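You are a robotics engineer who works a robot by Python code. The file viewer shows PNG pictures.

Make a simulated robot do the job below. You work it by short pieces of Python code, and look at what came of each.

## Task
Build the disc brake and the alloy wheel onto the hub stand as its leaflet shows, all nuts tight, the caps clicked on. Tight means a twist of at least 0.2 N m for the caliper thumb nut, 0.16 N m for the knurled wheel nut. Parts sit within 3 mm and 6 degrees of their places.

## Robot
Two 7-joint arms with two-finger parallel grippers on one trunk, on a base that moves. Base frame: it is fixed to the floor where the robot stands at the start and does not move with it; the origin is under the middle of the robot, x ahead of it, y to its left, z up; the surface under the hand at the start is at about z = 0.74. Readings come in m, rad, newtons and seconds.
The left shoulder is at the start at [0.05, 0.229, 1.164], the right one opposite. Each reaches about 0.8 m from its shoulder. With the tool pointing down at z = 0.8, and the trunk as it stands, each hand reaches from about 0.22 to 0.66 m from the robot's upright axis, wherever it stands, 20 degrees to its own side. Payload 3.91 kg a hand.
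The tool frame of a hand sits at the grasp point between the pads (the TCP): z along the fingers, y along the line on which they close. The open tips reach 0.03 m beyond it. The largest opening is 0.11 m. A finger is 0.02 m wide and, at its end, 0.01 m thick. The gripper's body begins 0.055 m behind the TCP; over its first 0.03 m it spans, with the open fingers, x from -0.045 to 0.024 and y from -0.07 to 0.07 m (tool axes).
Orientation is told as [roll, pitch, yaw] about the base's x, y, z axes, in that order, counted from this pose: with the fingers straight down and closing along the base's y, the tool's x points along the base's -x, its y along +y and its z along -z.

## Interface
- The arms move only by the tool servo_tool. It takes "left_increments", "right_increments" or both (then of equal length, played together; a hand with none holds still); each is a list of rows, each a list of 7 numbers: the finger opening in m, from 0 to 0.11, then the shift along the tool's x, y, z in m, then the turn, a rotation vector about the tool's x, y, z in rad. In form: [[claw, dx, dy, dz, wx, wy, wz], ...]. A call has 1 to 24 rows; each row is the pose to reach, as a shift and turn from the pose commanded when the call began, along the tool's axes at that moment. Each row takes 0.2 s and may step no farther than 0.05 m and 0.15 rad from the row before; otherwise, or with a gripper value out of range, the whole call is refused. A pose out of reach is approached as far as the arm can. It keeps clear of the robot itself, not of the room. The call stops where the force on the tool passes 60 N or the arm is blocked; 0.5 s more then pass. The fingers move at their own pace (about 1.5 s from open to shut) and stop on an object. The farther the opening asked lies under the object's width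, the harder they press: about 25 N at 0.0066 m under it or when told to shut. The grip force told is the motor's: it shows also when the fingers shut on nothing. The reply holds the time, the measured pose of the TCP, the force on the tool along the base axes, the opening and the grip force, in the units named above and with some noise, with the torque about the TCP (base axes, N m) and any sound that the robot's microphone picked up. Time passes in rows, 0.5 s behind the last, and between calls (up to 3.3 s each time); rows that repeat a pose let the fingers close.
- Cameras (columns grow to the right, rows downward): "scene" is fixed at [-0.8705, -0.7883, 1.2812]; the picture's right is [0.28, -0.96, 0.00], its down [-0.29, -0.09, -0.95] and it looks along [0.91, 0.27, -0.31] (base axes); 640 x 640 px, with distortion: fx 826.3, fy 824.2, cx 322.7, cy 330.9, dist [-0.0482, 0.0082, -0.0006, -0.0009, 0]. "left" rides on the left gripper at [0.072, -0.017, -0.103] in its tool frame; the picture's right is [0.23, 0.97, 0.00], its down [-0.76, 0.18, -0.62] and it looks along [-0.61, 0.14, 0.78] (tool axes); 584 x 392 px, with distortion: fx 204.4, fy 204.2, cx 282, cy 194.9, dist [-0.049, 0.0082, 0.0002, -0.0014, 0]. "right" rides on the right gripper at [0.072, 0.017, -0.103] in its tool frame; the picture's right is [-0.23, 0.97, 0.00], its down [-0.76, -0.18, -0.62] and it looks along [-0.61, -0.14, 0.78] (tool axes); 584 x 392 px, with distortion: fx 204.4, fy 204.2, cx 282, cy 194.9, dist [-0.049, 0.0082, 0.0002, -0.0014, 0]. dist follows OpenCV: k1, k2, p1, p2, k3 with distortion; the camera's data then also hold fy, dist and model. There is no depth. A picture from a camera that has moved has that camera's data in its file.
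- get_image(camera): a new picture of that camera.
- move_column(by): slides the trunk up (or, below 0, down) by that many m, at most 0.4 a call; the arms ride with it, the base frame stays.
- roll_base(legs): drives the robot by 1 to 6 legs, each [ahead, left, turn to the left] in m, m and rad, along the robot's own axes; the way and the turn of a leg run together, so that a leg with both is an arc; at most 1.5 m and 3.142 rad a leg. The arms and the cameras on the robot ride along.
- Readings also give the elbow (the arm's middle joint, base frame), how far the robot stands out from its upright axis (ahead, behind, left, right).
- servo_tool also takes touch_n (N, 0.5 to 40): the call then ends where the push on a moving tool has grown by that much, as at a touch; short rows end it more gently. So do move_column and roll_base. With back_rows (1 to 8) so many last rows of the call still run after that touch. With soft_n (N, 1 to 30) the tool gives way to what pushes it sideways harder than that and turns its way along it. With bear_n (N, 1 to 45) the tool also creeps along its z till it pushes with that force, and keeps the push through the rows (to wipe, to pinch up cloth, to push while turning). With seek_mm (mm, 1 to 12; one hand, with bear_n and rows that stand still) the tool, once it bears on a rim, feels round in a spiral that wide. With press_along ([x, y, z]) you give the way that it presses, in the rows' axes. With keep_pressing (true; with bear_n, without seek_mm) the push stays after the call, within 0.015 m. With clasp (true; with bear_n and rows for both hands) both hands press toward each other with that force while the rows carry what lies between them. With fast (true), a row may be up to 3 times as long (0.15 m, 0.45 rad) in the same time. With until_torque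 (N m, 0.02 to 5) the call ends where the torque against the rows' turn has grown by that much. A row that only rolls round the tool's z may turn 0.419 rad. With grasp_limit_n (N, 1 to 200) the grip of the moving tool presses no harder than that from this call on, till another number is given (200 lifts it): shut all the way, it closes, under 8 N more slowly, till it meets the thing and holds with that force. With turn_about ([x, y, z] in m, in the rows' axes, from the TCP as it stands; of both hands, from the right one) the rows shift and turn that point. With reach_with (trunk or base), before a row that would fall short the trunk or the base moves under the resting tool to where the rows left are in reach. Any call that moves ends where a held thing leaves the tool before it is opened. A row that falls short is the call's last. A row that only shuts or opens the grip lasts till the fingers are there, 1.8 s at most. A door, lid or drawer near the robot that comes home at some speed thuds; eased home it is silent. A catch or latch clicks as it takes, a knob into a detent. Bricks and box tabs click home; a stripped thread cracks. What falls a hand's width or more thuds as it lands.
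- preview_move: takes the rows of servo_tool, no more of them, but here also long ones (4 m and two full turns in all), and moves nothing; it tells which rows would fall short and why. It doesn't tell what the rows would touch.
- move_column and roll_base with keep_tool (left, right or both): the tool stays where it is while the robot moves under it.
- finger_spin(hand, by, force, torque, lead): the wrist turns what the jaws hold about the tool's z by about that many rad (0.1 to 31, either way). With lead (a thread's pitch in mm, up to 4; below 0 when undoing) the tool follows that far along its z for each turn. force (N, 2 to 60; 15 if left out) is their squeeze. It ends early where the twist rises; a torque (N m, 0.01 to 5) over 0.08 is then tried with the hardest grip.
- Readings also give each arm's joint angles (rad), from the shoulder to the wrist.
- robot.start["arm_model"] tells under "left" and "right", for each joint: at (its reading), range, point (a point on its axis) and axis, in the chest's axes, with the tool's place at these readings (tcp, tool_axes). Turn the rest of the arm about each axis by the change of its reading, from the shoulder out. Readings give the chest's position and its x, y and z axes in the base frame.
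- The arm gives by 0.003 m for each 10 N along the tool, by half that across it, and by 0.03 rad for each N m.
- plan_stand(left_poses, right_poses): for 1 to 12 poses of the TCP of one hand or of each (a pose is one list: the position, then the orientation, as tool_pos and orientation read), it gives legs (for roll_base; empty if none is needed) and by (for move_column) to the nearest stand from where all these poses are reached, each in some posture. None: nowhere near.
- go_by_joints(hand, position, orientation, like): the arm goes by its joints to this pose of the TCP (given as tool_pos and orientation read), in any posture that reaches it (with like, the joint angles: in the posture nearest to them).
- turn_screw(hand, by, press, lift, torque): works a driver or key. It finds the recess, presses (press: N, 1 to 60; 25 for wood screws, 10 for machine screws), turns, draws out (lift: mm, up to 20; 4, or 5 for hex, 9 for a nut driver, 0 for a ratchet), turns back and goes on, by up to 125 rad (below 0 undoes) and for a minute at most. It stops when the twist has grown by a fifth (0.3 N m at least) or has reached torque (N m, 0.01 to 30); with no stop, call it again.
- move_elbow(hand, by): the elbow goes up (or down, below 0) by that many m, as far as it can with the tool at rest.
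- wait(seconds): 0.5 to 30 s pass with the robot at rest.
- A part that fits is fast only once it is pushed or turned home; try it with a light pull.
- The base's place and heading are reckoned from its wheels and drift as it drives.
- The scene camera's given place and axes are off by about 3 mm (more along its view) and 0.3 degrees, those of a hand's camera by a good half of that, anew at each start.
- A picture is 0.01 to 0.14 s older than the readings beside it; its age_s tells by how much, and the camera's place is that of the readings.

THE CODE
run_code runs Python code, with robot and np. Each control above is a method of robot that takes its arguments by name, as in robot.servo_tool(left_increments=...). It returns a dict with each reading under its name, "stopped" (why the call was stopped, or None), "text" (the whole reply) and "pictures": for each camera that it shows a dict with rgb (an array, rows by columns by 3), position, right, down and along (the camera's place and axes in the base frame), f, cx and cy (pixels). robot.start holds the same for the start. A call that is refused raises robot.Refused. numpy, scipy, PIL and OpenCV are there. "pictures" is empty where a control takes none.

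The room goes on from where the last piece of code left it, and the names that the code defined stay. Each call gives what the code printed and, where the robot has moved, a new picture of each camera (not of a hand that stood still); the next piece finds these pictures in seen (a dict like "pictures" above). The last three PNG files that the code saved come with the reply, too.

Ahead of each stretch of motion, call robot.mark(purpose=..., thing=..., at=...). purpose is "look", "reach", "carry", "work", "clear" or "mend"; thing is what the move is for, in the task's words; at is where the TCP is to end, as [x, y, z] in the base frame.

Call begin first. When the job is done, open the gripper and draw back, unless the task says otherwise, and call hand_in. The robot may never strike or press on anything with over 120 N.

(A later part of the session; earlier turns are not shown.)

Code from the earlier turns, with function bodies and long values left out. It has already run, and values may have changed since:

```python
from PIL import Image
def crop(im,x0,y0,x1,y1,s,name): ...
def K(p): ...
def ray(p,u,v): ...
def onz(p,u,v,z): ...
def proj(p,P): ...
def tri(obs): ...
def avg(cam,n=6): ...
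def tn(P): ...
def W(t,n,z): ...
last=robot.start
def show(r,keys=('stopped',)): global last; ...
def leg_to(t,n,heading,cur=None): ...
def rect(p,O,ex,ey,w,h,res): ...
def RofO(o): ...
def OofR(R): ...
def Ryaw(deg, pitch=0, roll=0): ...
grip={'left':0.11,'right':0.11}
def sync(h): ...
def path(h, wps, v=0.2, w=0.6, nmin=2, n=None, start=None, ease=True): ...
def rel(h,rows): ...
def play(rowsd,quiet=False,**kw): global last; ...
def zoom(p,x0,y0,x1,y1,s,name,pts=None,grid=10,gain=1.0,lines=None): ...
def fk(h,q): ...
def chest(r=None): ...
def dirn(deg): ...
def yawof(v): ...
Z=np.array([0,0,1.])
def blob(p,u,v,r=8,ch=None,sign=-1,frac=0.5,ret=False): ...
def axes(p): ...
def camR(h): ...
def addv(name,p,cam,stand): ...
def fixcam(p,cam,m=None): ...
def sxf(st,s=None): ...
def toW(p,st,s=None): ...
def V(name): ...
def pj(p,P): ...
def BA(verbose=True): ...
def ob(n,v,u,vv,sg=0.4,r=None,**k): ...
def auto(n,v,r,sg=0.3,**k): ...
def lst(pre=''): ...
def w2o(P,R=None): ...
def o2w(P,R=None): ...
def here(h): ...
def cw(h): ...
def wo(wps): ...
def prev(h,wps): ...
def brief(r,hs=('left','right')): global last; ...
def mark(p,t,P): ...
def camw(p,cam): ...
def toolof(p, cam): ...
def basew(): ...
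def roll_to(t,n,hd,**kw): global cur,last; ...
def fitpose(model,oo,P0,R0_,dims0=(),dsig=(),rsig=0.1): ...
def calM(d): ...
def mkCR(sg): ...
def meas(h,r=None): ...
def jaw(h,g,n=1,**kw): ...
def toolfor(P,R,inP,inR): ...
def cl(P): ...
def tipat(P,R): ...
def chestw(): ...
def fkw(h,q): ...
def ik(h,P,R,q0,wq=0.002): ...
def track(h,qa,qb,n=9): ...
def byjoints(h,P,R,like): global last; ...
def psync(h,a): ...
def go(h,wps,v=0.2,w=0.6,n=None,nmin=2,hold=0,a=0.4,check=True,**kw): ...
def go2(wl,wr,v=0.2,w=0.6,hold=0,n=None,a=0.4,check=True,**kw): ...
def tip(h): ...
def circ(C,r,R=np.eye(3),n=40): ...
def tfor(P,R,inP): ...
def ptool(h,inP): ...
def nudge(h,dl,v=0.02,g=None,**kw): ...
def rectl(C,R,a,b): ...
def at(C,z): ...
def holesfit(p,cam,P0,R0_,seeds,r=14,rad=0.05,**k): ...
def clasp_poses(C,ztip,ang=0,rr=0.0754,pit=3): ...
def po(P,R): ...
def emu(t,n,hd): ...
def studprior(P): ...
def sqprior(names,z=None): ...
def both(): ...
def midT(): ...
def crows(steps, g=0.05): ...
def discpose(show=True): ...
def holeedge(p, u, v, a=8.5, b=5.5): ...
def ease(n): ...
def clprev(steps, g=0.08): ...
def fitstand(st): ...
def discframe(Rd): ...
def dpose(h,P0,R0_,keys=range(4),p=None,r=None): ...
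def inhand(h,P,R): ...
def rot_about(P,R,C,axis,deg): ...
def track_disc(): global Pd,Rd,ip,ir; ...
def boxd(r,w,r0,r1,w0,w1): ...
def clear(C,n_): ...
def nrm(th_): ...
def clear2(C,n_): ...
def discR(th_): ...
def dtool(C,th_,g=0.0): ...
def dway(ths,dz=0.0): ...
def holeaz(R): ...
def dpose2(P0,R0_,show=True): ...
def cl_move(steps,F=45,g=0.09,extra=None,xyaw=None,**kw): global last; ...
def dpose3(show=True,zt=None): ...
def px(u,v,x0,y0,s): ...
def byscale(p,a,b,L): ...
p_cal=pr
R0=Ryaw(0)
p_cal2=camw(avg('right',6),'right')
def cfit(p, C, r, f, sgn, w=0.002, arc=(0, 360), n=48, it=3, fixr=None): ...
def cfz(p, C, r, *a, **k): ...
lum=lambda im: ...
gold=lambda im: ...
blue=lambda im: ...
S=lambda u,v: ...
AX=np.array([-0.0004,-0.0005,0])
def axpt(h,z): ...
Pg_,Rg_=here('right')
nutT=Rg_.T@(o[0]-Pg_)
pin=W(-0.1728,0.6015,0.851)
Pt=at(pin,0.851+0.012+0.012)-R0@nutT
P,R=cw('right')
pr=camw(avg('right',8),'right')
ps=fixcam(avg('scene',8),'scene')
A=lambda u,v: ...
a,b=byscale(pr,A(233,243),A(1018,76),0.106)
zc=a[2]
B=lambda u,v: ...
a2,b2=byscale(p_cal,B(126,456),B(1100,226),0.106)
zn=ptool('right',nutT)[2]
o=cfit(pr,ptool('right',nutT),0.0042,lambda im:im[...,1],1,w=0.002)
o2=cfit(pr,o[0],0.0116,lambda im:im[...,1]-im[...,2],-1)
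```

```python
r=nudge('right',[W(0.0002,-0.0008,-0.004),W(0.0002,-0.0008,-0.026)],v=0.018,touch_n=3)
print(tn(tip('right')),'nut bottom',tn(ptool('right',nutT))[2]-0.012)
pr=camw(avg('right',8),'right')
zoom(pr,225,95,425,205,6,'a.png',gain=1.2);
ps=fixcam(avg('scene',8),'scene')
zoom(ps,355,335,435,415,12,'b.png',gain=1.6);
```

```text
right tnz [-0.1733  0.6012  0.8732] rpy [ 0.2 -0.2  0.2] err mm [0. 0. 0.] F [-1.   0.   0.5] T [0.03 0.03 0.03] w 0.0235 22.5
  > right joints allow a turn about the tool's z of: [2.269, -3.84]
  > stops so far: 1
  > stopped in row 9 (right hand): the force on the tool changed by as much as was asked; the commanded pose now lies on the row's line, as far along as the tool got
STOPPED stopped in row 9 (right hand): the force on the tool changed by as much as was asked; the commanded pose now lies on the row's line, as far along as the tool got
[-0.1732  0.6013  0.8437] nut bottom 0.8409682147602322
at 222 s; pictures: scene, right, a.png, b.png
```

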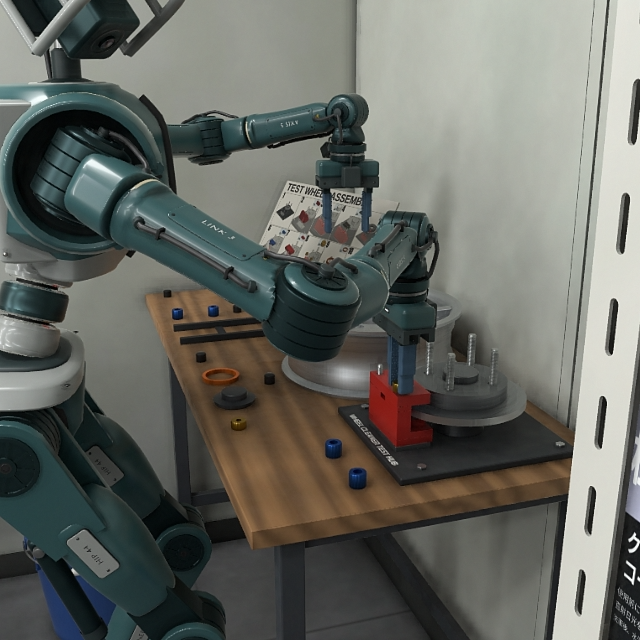

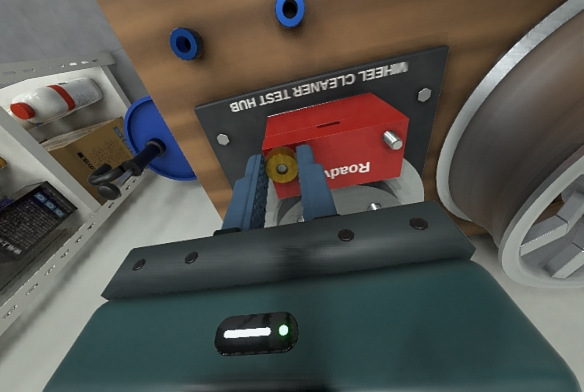

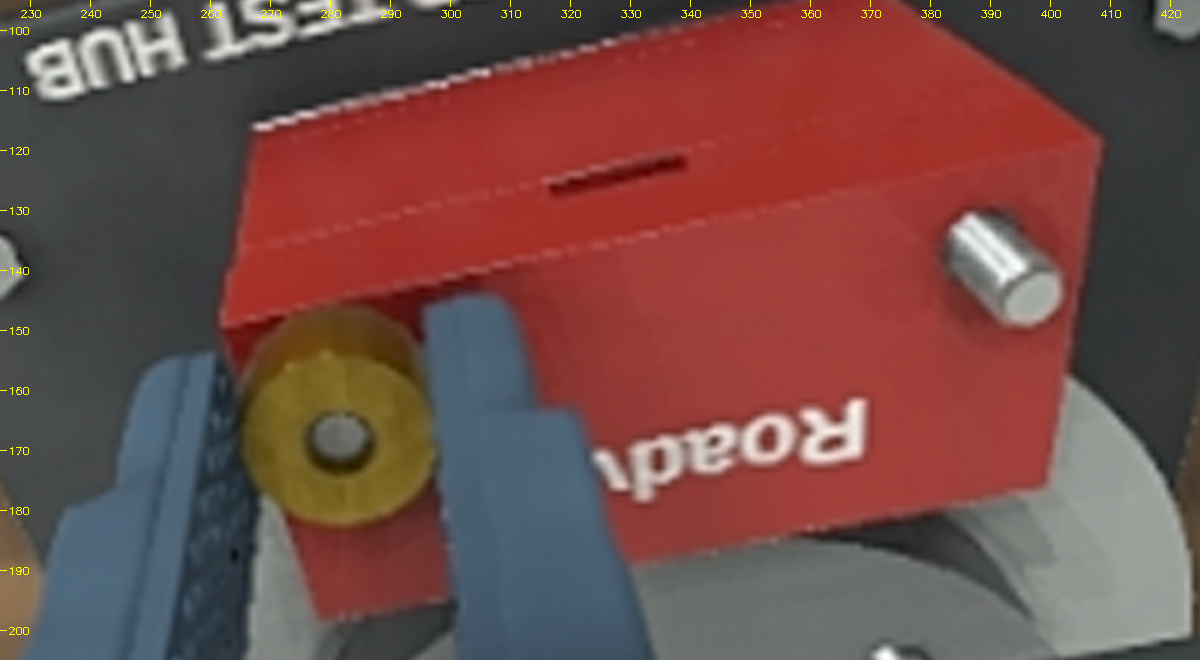

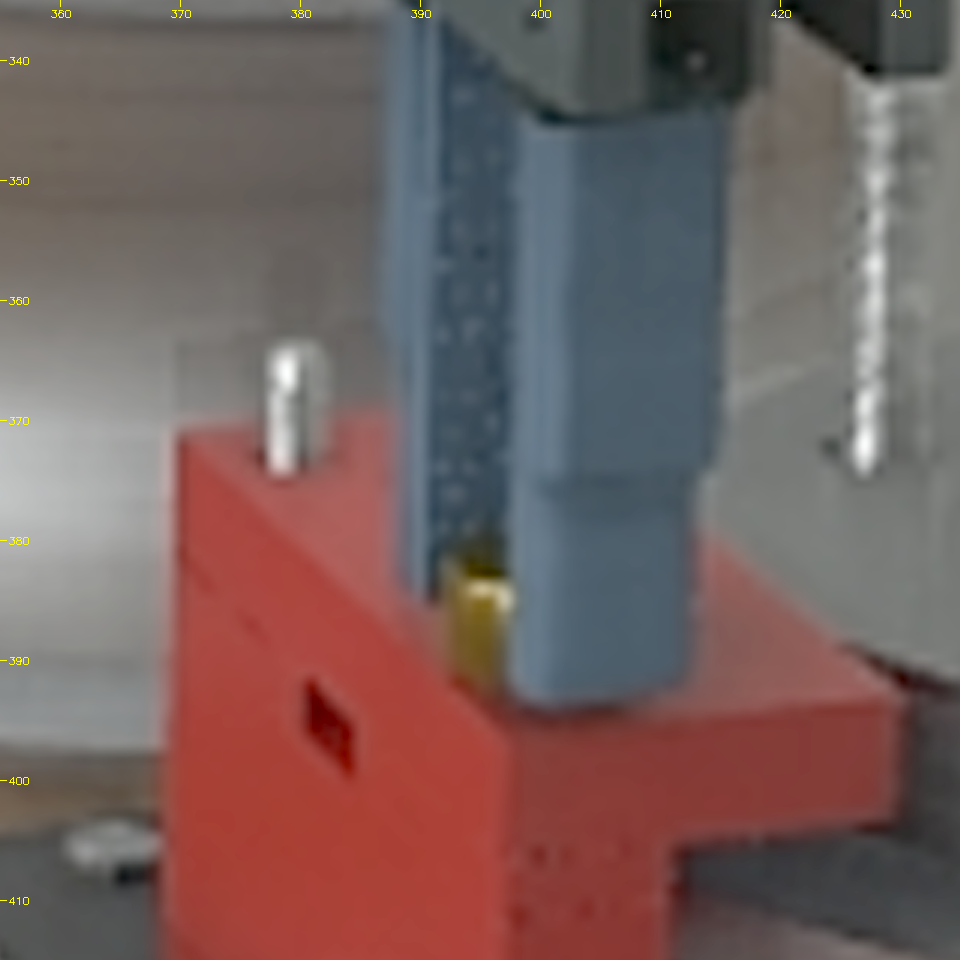

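```python
p_n0=pr
mark('work','caliper thumb nut',cw('right')[0]-Z*0.005)
r=robot.finger_spin(hand='right',by=6.3,force=15,torque=0.26,lead=1.25);sync('right');grip['right']=r['right_grip_width'];brief(r,['right'])
pr=camw(avg('right',8),'right')
zoom(pr,225,95,425,205,6,'a.png',gain=1.2);
ps=fixcam(avg('scene',8),'scene')
zoom(ps,355,335,435,415,12,'b.png',gain=1.6);
```

```text
right tnz [-0.1732  0.6022  0.8714] rpy [ 0.3 -0.3 -1.4] err mm [0. 0. 0.] F [-0.7 -0.  -0.7] T [-0.02 -0.   -0.02] w 0.0377 0.0
  > left_mean force: [0.26, 0.1, 0.01]
  > right_mean force: [-0.15, 0.11, 0.24]
  > stops so far: 1
  > fingers rolled: 6.301
  > strokes: 4
at 247 s; pictures: scene, right, a.png, b.png
```

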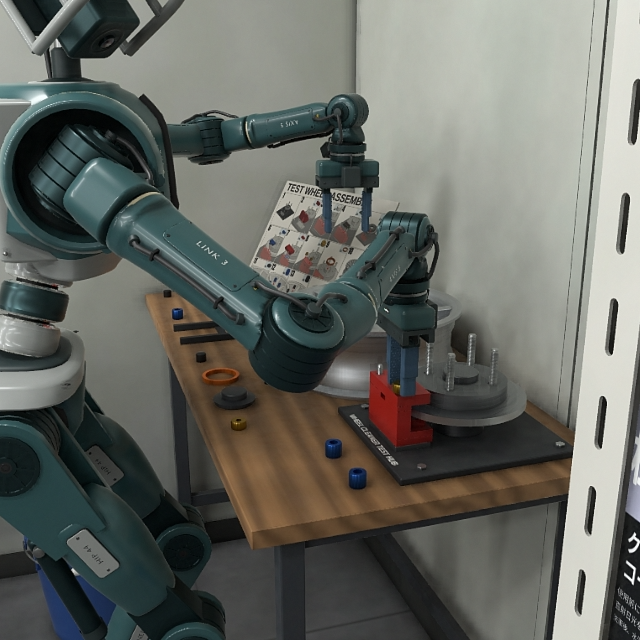

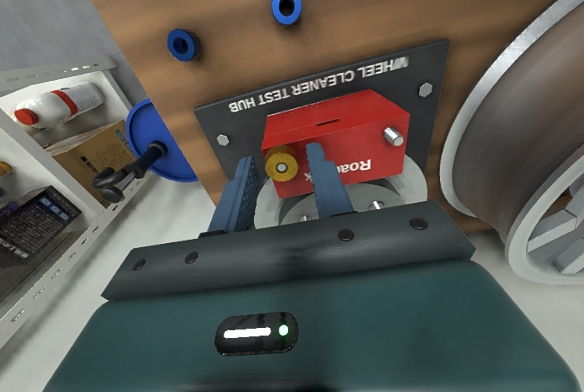

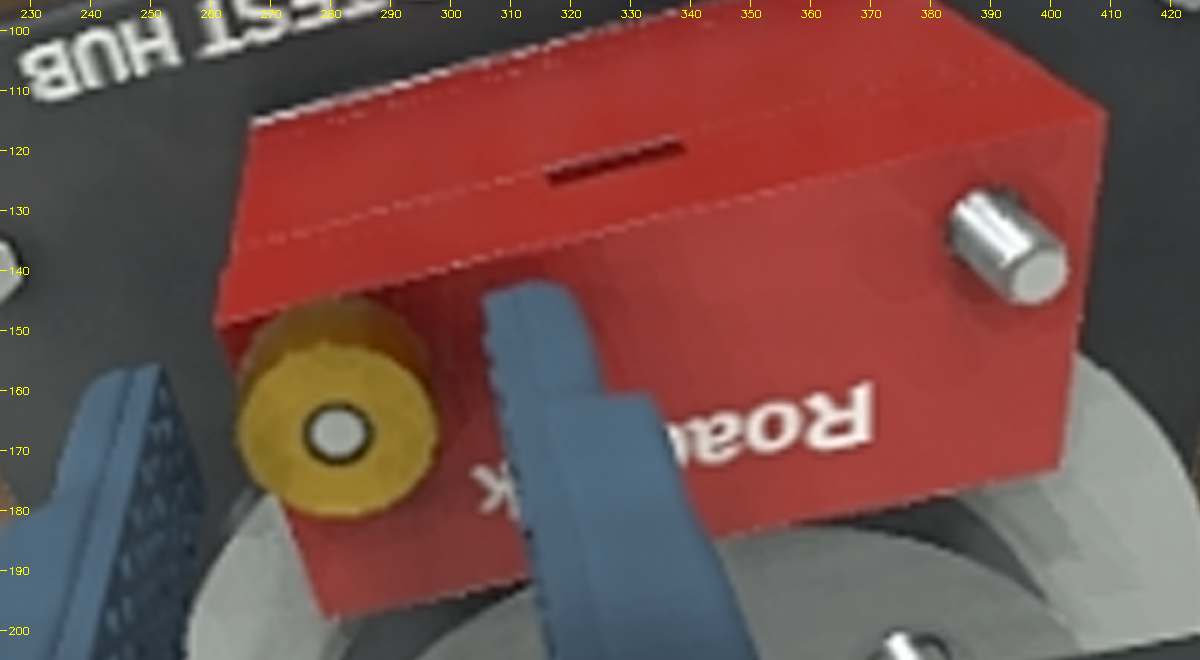

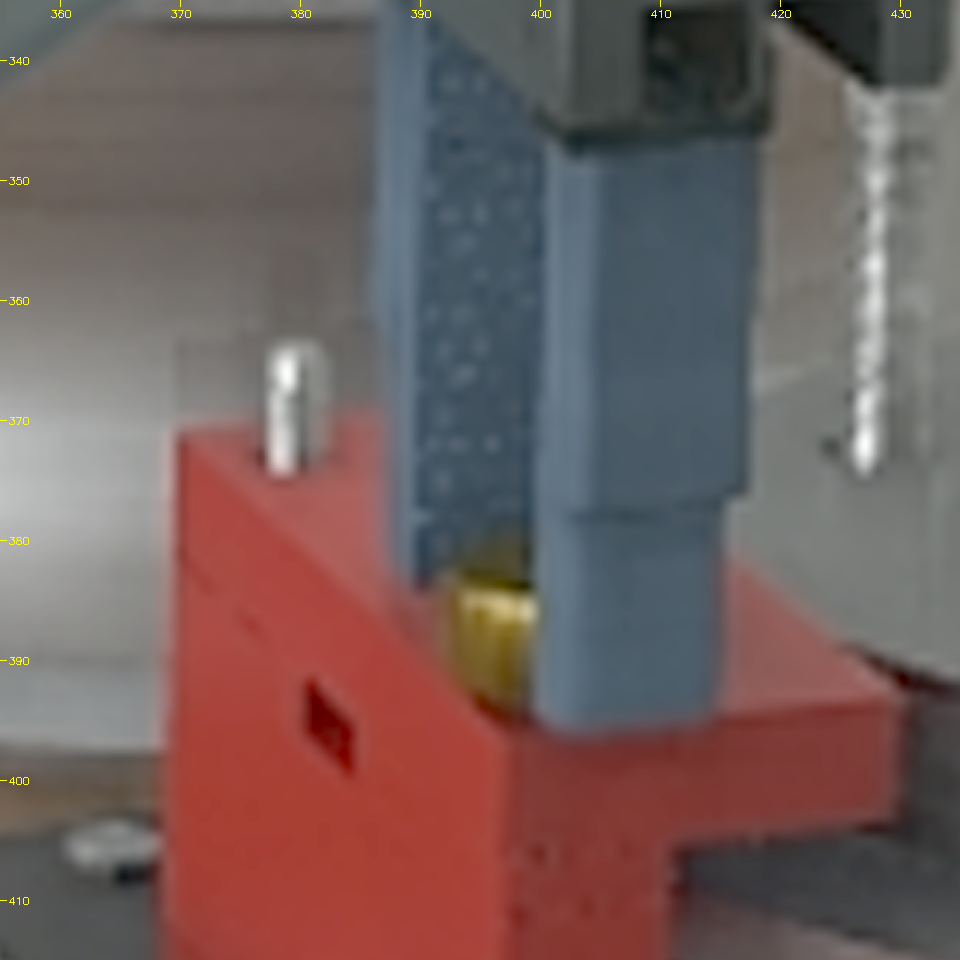

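```python
print(tn(o2w(np.array(last['right_elbow']),np.eye(3))[0]),last['right_joint angles'])
r=robot.finger_spin(hand='right',by=25,force=15,torque=0.26,lead=1.25);sync('right');grip['right']=r['right_grip_width'];brief(r,['right'])
print(r['text'])
pr=camw(avg('right',8),'right')
zoom(pr,225,95,425,205,6,'a.png',gain=1.2);
ps=fixcam(avg('scene',8),'scene')
zoom(ps,355,335,435,415,12,'b.png',gain=1.6);
```

```text
[-0.3758  0.3902  1.0006] [0.874, 0.609, -0.96, 1.763, 1.042, -1.803, 0.853]
right tnz [-0.1723  0.6012  0.8682] rpy [  0.2  -0.1 -74.2] err mm [0. 0. 0.] F [-0.6 -0.2 -0.1] T [ 0.01 -0.03  0.01] w 0.0375 0.0
  > left_mean force: [0.07, -0.15, 0.0]
  > right_mean force: [0.02, -0.23, 0.32]
  > stops so far: 1
  > fingers rolled: 16.93
  > strokes: 8
STOPPED the twist at the wrist rose to the torque asked for
clock: 311.7
left_tool_pos: [0.614, -0.3956, 1.0079]
left_orientation: [-0.001, 0.0, -2.663]
left_force: [0.6, 0.4, -0.8]
left_mean force: [0.07, -0.15, 0.0]
left_torque: [-0.02, -0.03, -0.03]
left_grip_width: 0.06
left_gripper_force: 0.0
left_joint angles: [1.424, 0.897, -1.25, 1.618, -1.653, 1.784, 2.22]
left_elbow: [0.6408, -0.1038, 1.1372]
right_tool_pos: [0.1983, -0.5912, 0.8705]
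right_orientation: [0.004, 0.0, -2.253]
right_force: [-0.6, -0.2, -0.1]
right_mean force: [0.02, -0.23, 0.32]
right_torque: [-0.01, 0.03, 0.01]
right_grip_width: 0.0375
right_gripper_force: 0.0
right_joint angles: [0.702, 0.478, -0.709, 1.759, 0.836, -1.962, 1.998]
right_elbow: [-0.0719, -0.5069, 0.9572]
trunk travel left (down, up): [-0.382, 0.121]
robot x, y, heading: [0.1179, -0.1143, -1.039]
stands out: [0.552, 0.295, 0.528, 0.432]
chest position: [0.1171, -0.1131, 1.162]
chest axes: [[0.5045, -0.8634, 0.0], [0.8634, 0.5045, 0.0], [0.0, 0.0, 1.0]]
stops so far: 1
fingers rolled: 16.93
strokes: 8
stopped: the twist at the wrist rose to the torque asked for
at 312 s; pictures: scene, right, a.png, b.png
```

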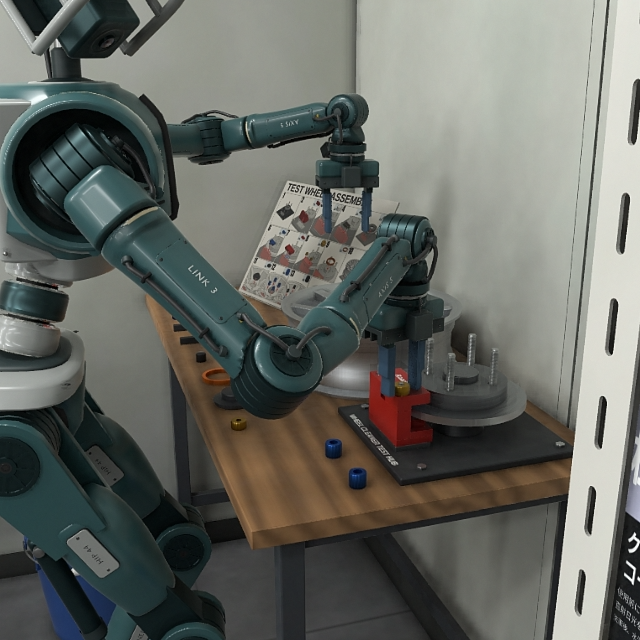

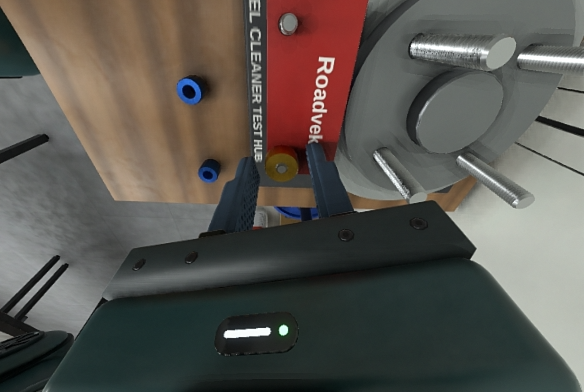

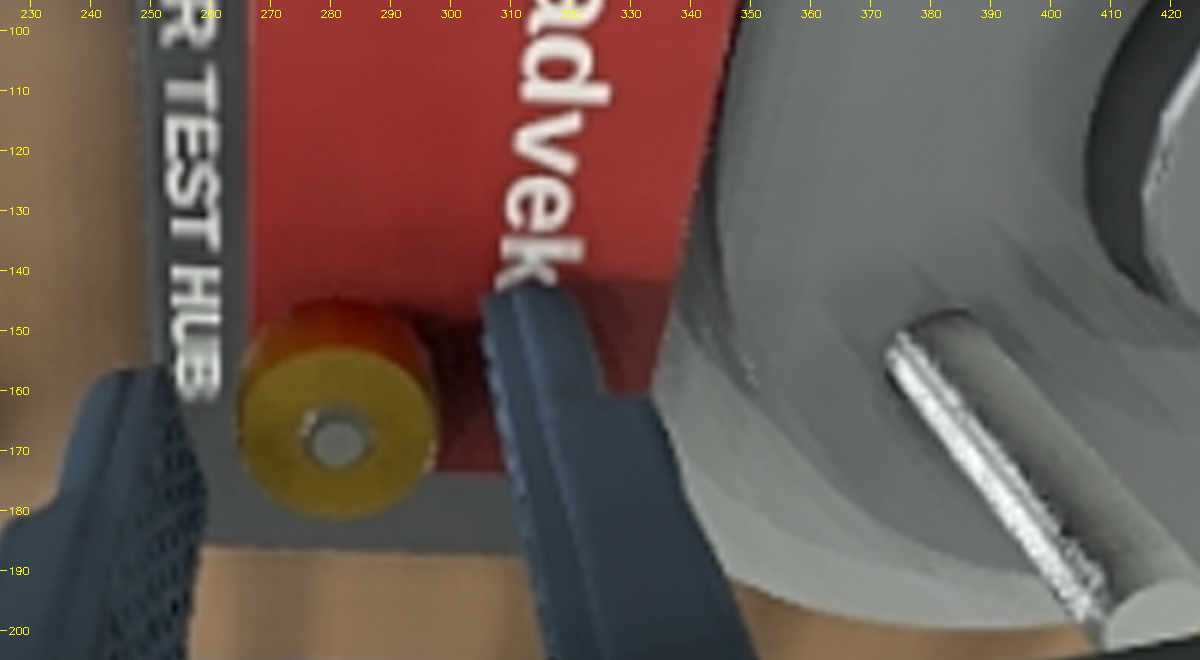

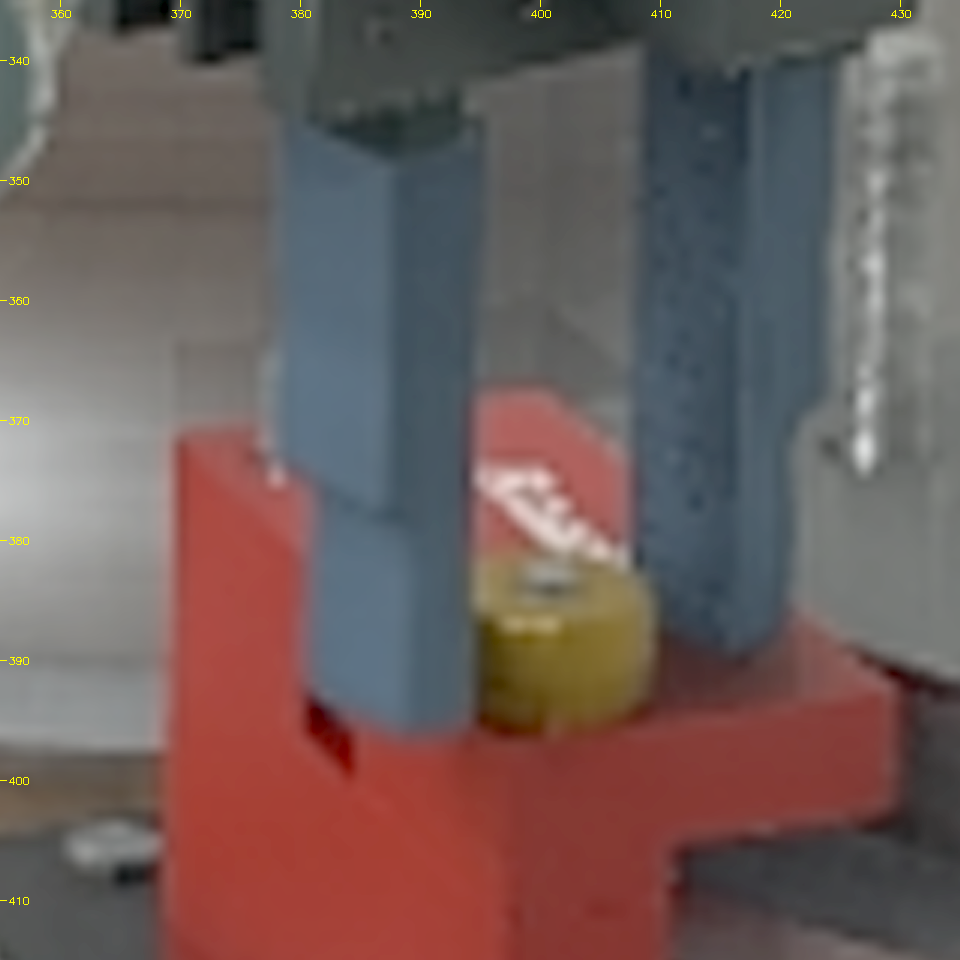

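```python
def elb(h='right'): return tn(o2w(np.array(last[h+'_elbow']),np.eye(3))[0])
g1=W(-0.009,0.4016,0.752)
P,R=cw('right');Ph=tipat(at(g1,0.770),R0)
mark('clear','caliper thumb nut',P+Z*0.035)
r=go('right',[(P+Z*0.035,R,0.0375)],v=0.1,a=0)
mark('reach','second gold thumb nut',tipat(at(g1,0.7435),R0))
r=go('right',[(W(-0.11,0.53,0.90),Ryaw(-45),0.036),(Ph+Z*0.035,R0,0.036),(Ph,R0,0.036)],v=0.15,w=0.7,a=0.4,hold=1)
pr=camw(avg('right',8),'right');print(elb())
o=cfit(pr,g1,0.0116,lambda im:im[...,1],-1,w=0.004);print(tn(o[0]),o[1:])
o=cfit(pr,o[0],0.0042,lambda im:im[...,1],1,w=0.002);print(tn(o[0]),o[1:],tn(axpt('right',0.752)),tn(tip('right')))
zoom(pr,215,105,355,205,8,'a.png',gain=1.2,lines=[circ(o[0],o[1])]);
```

```text
right tnz [-0.1722  0.6011  0.9039] rpy [  0.3  -0.  -74.2] err mm [ 0.1 -0.1  0.6] F [-0.2 -0.5  0.5] T [-0.   -0.01 -0.02] w 0.0375 0.1
  > right joints allow a turn about the tool's z of: [0.873, -5.236]
  > stops so far: 1
right tnz [-0.0106  0.4028  0.7975] rpy [-0.   0.1  0.4] err mm [-1.5  1.3 -2. ] F [-0.6 -0.2  0.1] T [-0.01 -0.03  0.  ] w 0.0355 0.0
  > right joints allow a turn about the tool's z of: [1.745, -5.411]
  > stops so far: 1
[-0.3112  0.412   0.9706]
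[-0.0084  0.4024  0.752 ] (np.float64(0.011560475987299626), 0.1435758768858356, 48)
[-0.0085  0.4022  0.752 ] (np.float64(0.004278576777822239), 0.04352943321839871, 48) [-0.0111  0.4032  0.752 ] [-0.0106  0.4028  0.768 ]
at 315 s; pictures: scene, right, a.png
```

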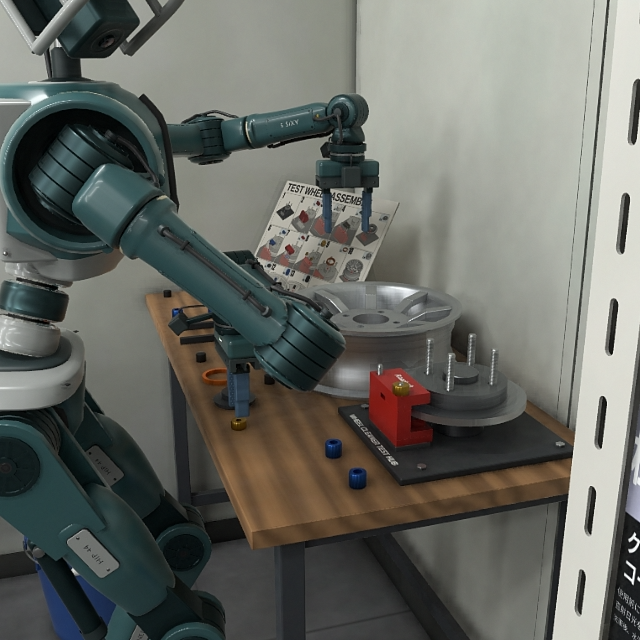

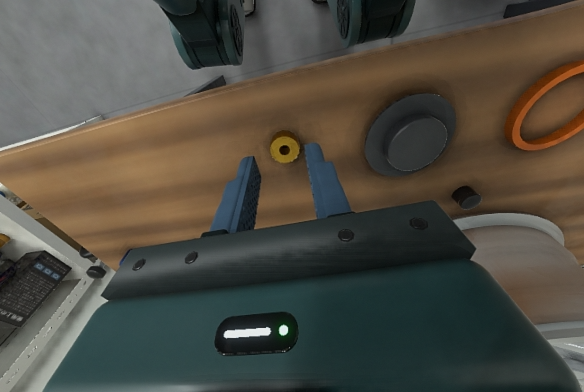

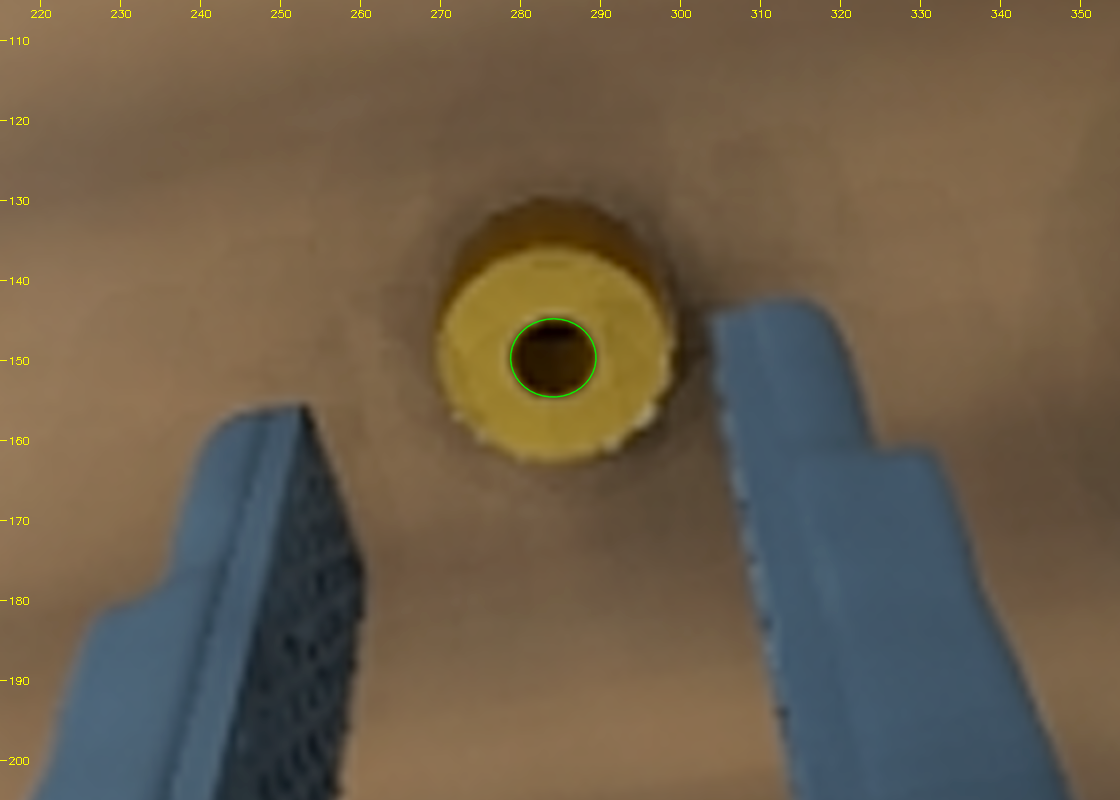

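```python
d=o[0]-axpt('right',0.752);dz=0.7428-tip('right')[2]
r=nudge('right',[d+Z*dz*0.35,d+Z*dz],v=0.05,hold=1)
pr=camw(avg('right',4),'right')
o=cfit(pr,o[0],0.0042,lambda im:im[...,1],1,w=0.003);e=tn(o[0]-axpt('right',0.752));print('offset',e,o[1:],tn(tip('right')))
if np.abs(e).max()<0.002:
    r=jaw('right',0.015,n=2)
    pr=camw(avg('right',6),'right');Pg_,Rg_=here('right')
    o=cfit(pr,o[0],0.0042,lambda im:im[...,1],1,w=0.002);nutT=Rg_.T@(o[0]-Pg_);print('nut top in tool',nutT,o[1:])
    pin=W(-0.0929,0.6014,0.851)
    Pt=at(pin,0.851+0.012+0.012)-R0@nutT
    mark('carry','second gold thumb nut',Pt-Z*0.022)
    P,R=cw('right')
    r=go('right',[(P+Z*0.035,R,0.015),(W(-0.065,0.53,Pt[2]+0.015),R0,0.015),(Pt+Z*0.018,R0,0.015),(Pt,R0,0.015)],v=0.14,a=0.3,hold=1)
    pr=camw(avg('right',8),'right');p_g1b=pr
    zoom(pr,150,105,350,215,6,'a.png',gain=1.2);
    ps=fixcam(avg('scene',8),'scene')
    zoom(ps,355,335,435,415,12,'b.png',gain=1.6);
```

```text
right tnz [-0.0069  0.4011  0.7736] rpy [0.  0.  0.3] err mm [-0.4  0.5 -0.7] F [ 0.1 -0.   0.3] T [ 0.02  0.03 -0.01] w 0.0355 0.0
  > right joints allow a turn about the tool's z of: [1.92, -5.236]
  > stops so far: 1
offset [-0.0005  0.0006  0.    ] (np.float64(0.004264573201272986), 0.013290343640088177, 48) [-0.0069  0.4011  0.7441]
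right tnz [-0.0069  0.4011  0.7736] rpy [ 0.  -0.   0.3] err mm [-0.5  0.5 -0.7] F [ 0.6  0.3 -0.7] T [ 0.01 -0.04 -0.04] w 0.0235 23.0
  > left_mean force: [-0.14, -0.07, -0.03]
  > right_mean force: [0.17, -0.08, 0.26]
  > right joints allow a turn about the tool's z of: [1.92, -5.236]
  > stops so far: 1
nut top in tool [-0.0016 -0.0005  0.0216] (np.float64(0.004317733934803207), 0.05490718005480601, 48)
right tnz [-0.0362  0.4682  0.864 ] rpy [-0.   0.1  0.3] err mm [0. 0. 0.] F [ 0.5 -0.6 -0.5] T [ 0.01 -0.01 -0.03] w 0.0143 0.0
  > right joints allow a turn about the tool's z of: [1.571, -4.712]
  > stops so far: 1
  > stopped in row 7 (right hand): the held thing left the tool; the commanded pose is now the measured one
STOPPED stopped in row 7 (right hand): the held thing left the tool; the commanded pose is now the measured one
at 319 s; pictures: scene, right, a.png, b.png
```

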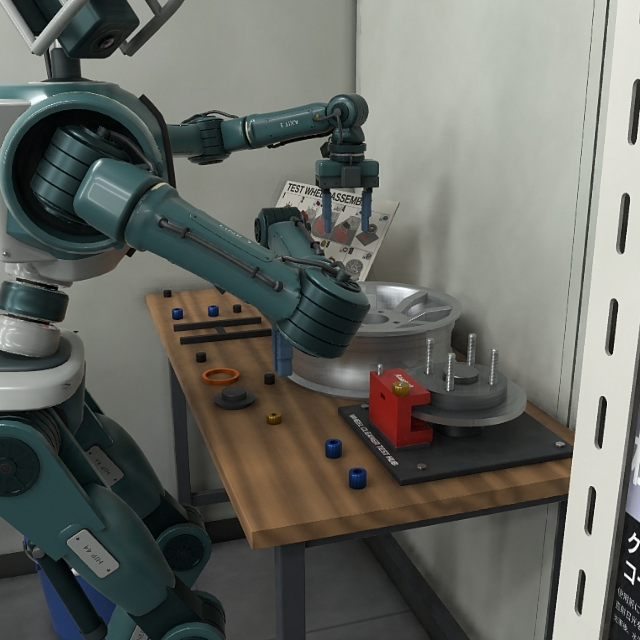

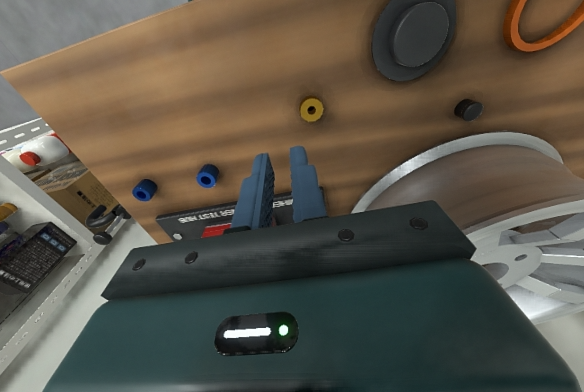

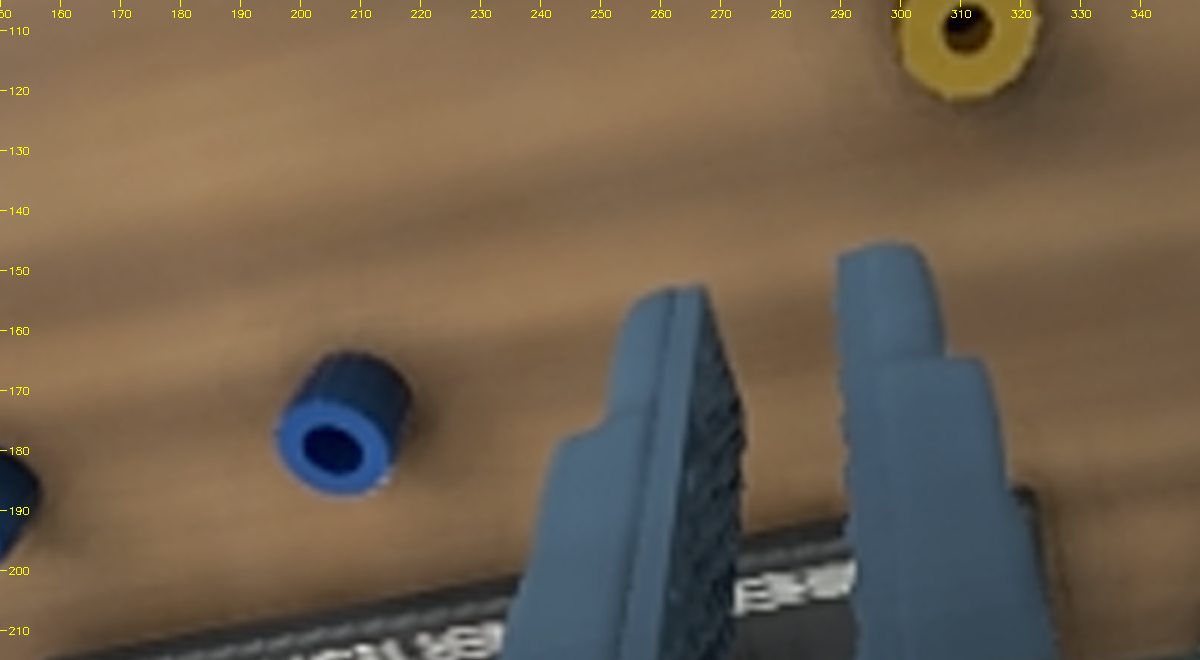

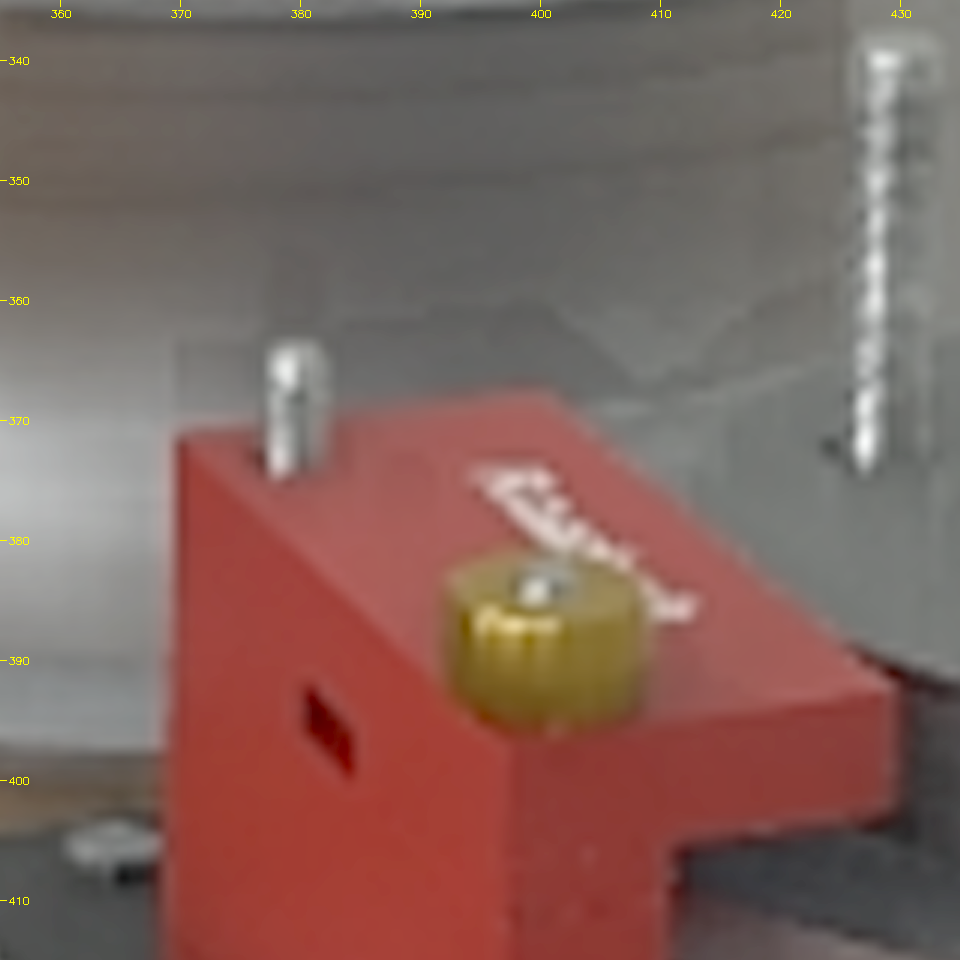

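```python
C0=onz(pr,311,109.5,0.752)
o=cfit(pr,C0,0.0042,lambda im:im[...,1],1,w=0.002);o2=cfit(pr,o[0],0.0116,lambda im:im[...,1],-1);print(tn(o[0]),o[1:],o2[1:])
zoom(pr,285,85,335,135,16,'a.png',gain=1.2);
zoom(ps,255,400,295,440,20,'b.png',gain=1.4);
print(r['text'])
```

```text
[-0.0038  0.4619  0.752 ] (np.float64(0.0042038300663384525), 0.0686016175737306, 48) (np.float64(0.011653724727703494), 0.09407646416165726, 48)
clock: 319.2
left_tool_pos: [0.614, -0.3954, 1.0081]
left_orientation: [-0.001, 0.0, -2.663]
left_force: [-0.3, 0.8, 0.1]
left_torque: [0.04, -0.01, -0.03]
left_grip_width: 0.06
left_gripper_force: 0.0
left_joint angles: [1.426, 0.897, -1.25, 1.618, -1.653, 1.784, 2.22]
left_elbow: [0.6408, -0.1038, 1.1372]
right_tool_pos: [0.2319, -0.4025, 0.8659]
right_orientation: [-0.003, 0.002, -0.955]
right_force: [0.1, 0.8, -0.5]
right_torque: [0.0, 0.01, -0.03]
right_grip_width: 0.0143
right_gripper_force: 0.0
right_joint angles: [1.038, 0.445, -1.435, 2.119, 1.105, -1.726, 1.515]
right_elbow: [-0.029, -0.5446, 1.0192]
right joints allow a turn about the tool's z of: [1.571, -4.712]
trunk travel left (down, up): [-0.382, 0.121]
robot x, y, heading: [0.1179, -0.1143, -1.039]
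stands out: [0.552, 0.295, 0.529, 0.402]
chest position: [0.1171, -0.1129, 1.1618]
chest axes: [[0.5045, -0.8634, 0.0002], [0.8634, 0.5045, -0.0001], [0.0, 0.0002, 1.0]]
stops so far: 1
stopped in row 7 (right hand): the held thing left the tool; the commanded pose is now the measured one
at 319 s; pictures: a.png, b.png
```

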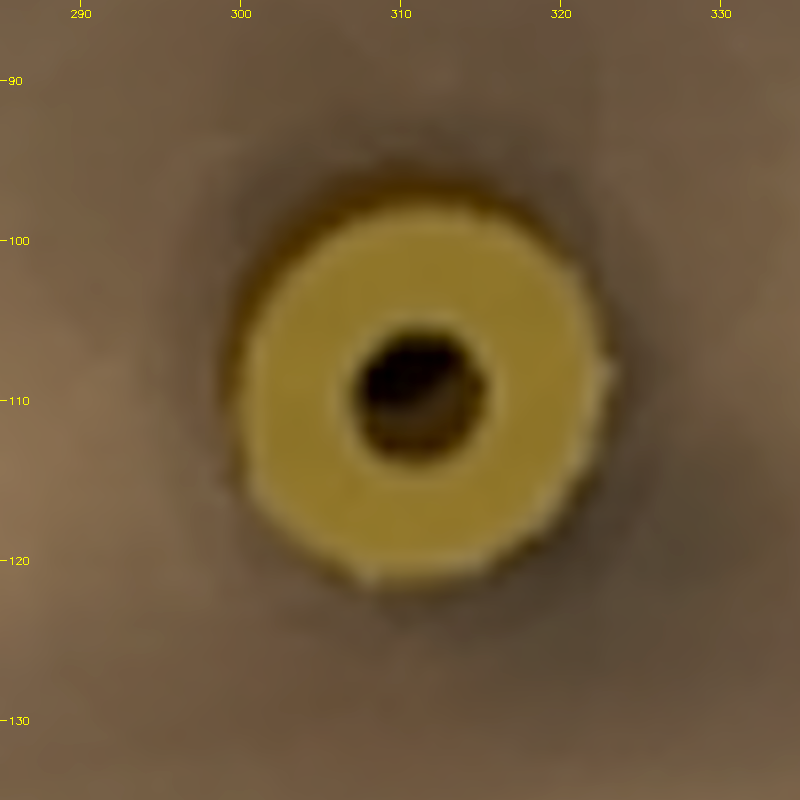

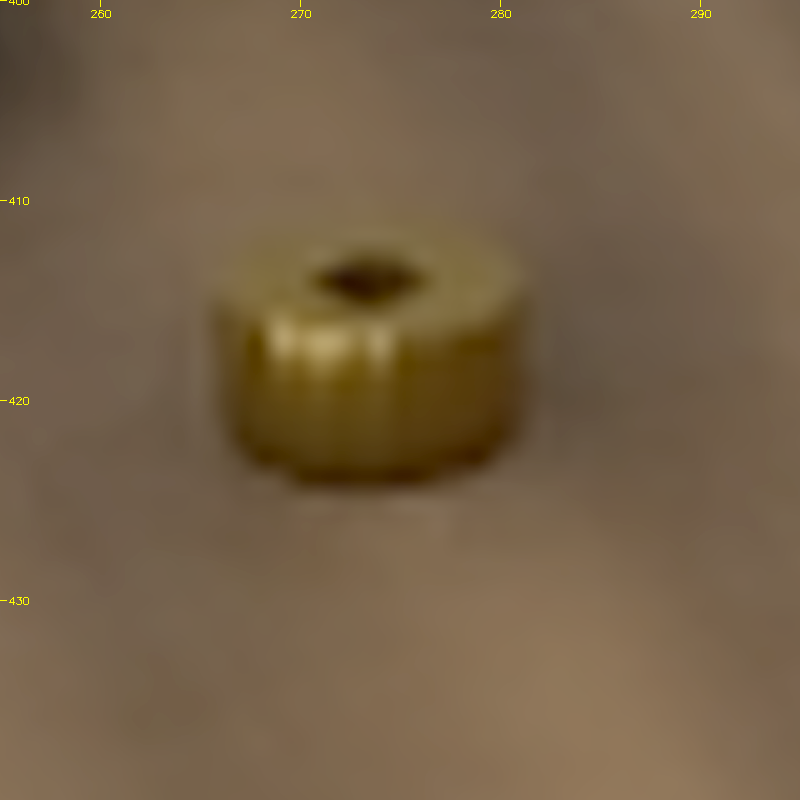

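```python
g1=o[0]
Ph=tipat(at(g1,0.765),R0)-R0@AX
mark('mend','second gold thumb nut',tipat(at(g1,0.741),R0))
r=go('right',[(Ph+Z*0.03,R0,0.036),(Ph,R0,0.036)],v=0.1,a=0,hold=1)
pr=camw(avg('right',6),'right')
o=cfit(pr,g1,0.0116,lambda im:im[...,1],-1,w=0.004)
o=cfit(pr,o[0],0.0042,lambda im:im[...,1],1,w=0.002);print(tn(o[0]),o[1:],tn(axpt('right',0.752)),tn(tip('right')))
d=o[0]-axpt('right',0.752);dz=0.7403-tip('right')[2]
r=nudge('right',[d+Z*dz*0.35,d+Z*dz],v=0.025,touch_n=3)
pr=camw(avg('right',6),'right');p_b4=pr
o=cfit(pr,o[0],0.0042,lambda im:im[...,1],1,w=0.003);e=tn(o[0]-axpt('right',0.752));print('offset',e,o[1:],tn(tip('right')))
zoom(pr,240,130,320,200,12,'a.png',gain=1.3);
```

```text
right tnz [-0.0026  0.4603  0.7933] rpy [-0.1  0.   0.2] err mm [ 0.7 -1.2 -1.2] F [-0.  -0.1  0.4] T [ 0.03 -0.01 -0.01] w 0.0355 0.0
  > right joints allow a turn about the tool's z of: [1.92, -4.887]
  > stops so far: 1
[-0.0026  0.4591  0.752 ] (np.float64(0.004221077070034753), 0.03108489762552232, 48) [-0.0032  0.4607  0.752 ] [-0.0026  0.4603  0.7638]
right tnz [-0.0029  0.4579  0.7707] rpy [ 0.  -0.1  0.3] err mm [-0.1 -2.  -0.4] F [ 0.6 -0.3 -0.3] T [-0.03 -0.02 -0.01] w 0.0355 0.0
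  > right joints allow a turn about the tool's z of: [2.094, -4.887]
  > stops so far: 1
offset [-0.0003  0.001   0.    ] (np.float64(0.0042617018950896705), 0.05348144749898684, 48) [-0.0029  0.4579  0.7412]
at 322 s; pictures: scene, right, a.png
```

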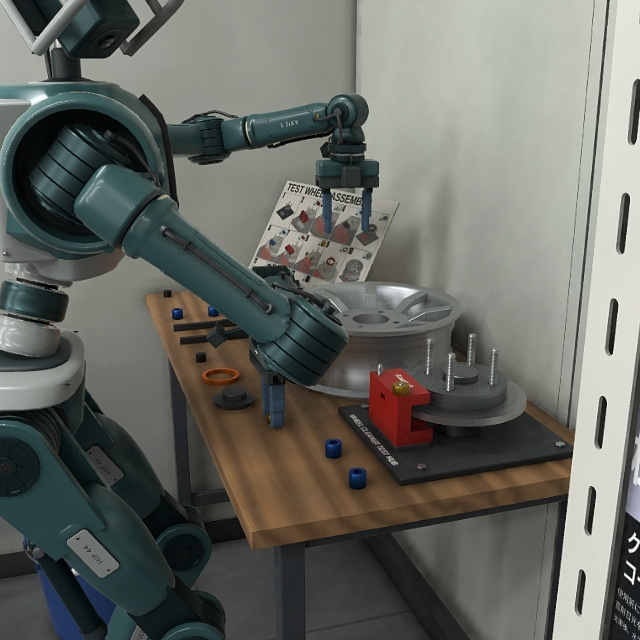

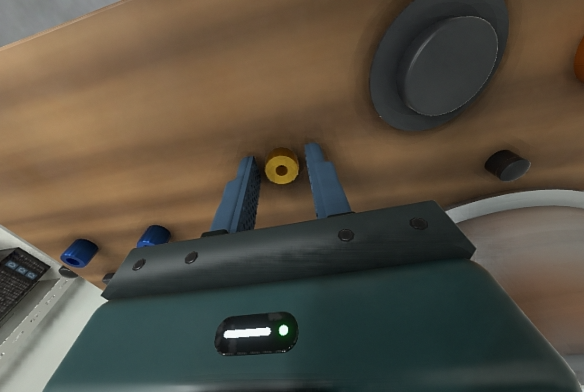

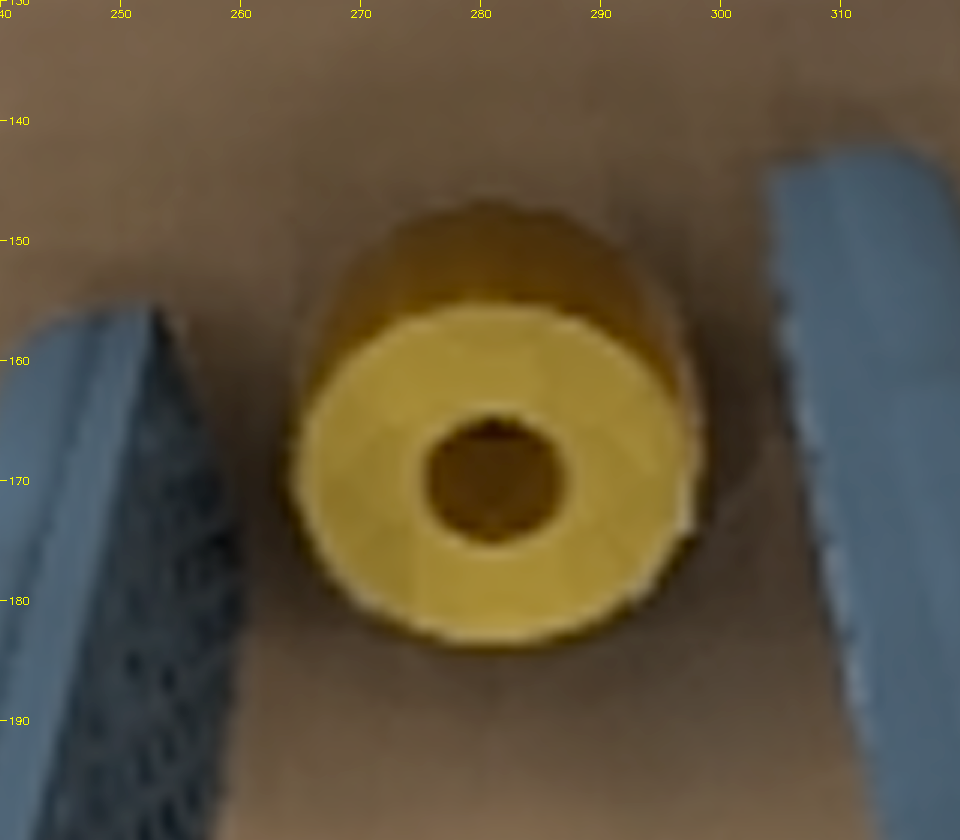

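```python
GN=0.020
r=jaw('right',GN,n=2)
pr=camw(avg('right',6),'right');Pg_,Rg_=here('right')
o=cfit(pr,o[0],0.0042,lambda im:im[...,1],1,w=0.002);nutT=Rg_.T@(o[0]-Pg_);print('nut top in tool',nutT,o[1:])
z1=zoom(pr,240,130,320,200,8,None,gain=1.3)
Pt=at(pin,0.851+0.012+0.012)-R0@nutT
mark('carry','second gold thumb nut',Pt-Z*0.022)
r=nudge('right',[Z*0.025],v=0.06)
pr=camw(avg('right',6),'right')
o=cfit(pr,ptool('right',nutT),0.0042,lambda im:im[...,1],1,w=0.002);P,R=here('right');print('now',R.T@(o[0]-P),o[1:])
z2=zoom(pr,240,130,320,200,8,None,gain=1.3);Image.fromarray(np.hstack([z1,z2])).save('a.png')
```

```text
right tnz [-0.0017  0.4587  0.7702] rpy [ 0.  -0.  -0.1] err mm [ 1.  -1.2 -0.8] F [-0.2 -0.8 -0.2] T [-0.01  0.02  0.03] w 0.0239 14.9
  > left_mean force: [-0.13, 0.07, -0.1]
  > right_mean force: [-0.15, 0.2, -0.05]
  > right joints allow a turn about the tool's z of: [2.094, -4.887]
  > stops so far: 1
nut top in tool [-0.0021 -0.0005  0.0182] (np.float64(0.00429562316046447), 0.048377107709694514, 48)
right tnz [-0.0043  0.4578  0.7965] rpy [-0.  -0.  -0.2] err mm [-1.5 -2.   0.5] F [-0.3  0.1 -0.3] T [0.04 0.   0.01] w 0.0239 14.6
  > right joints allow a turn about the tool's z of: [1.92, -4.887]
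  > stops so far: 1
now [-0.0021 -0.0005  0.0182] (np.float64(0.004289585573062343), 0.048760882701228636, 48)
at 324 s; pictures: scene, right, a.png
```

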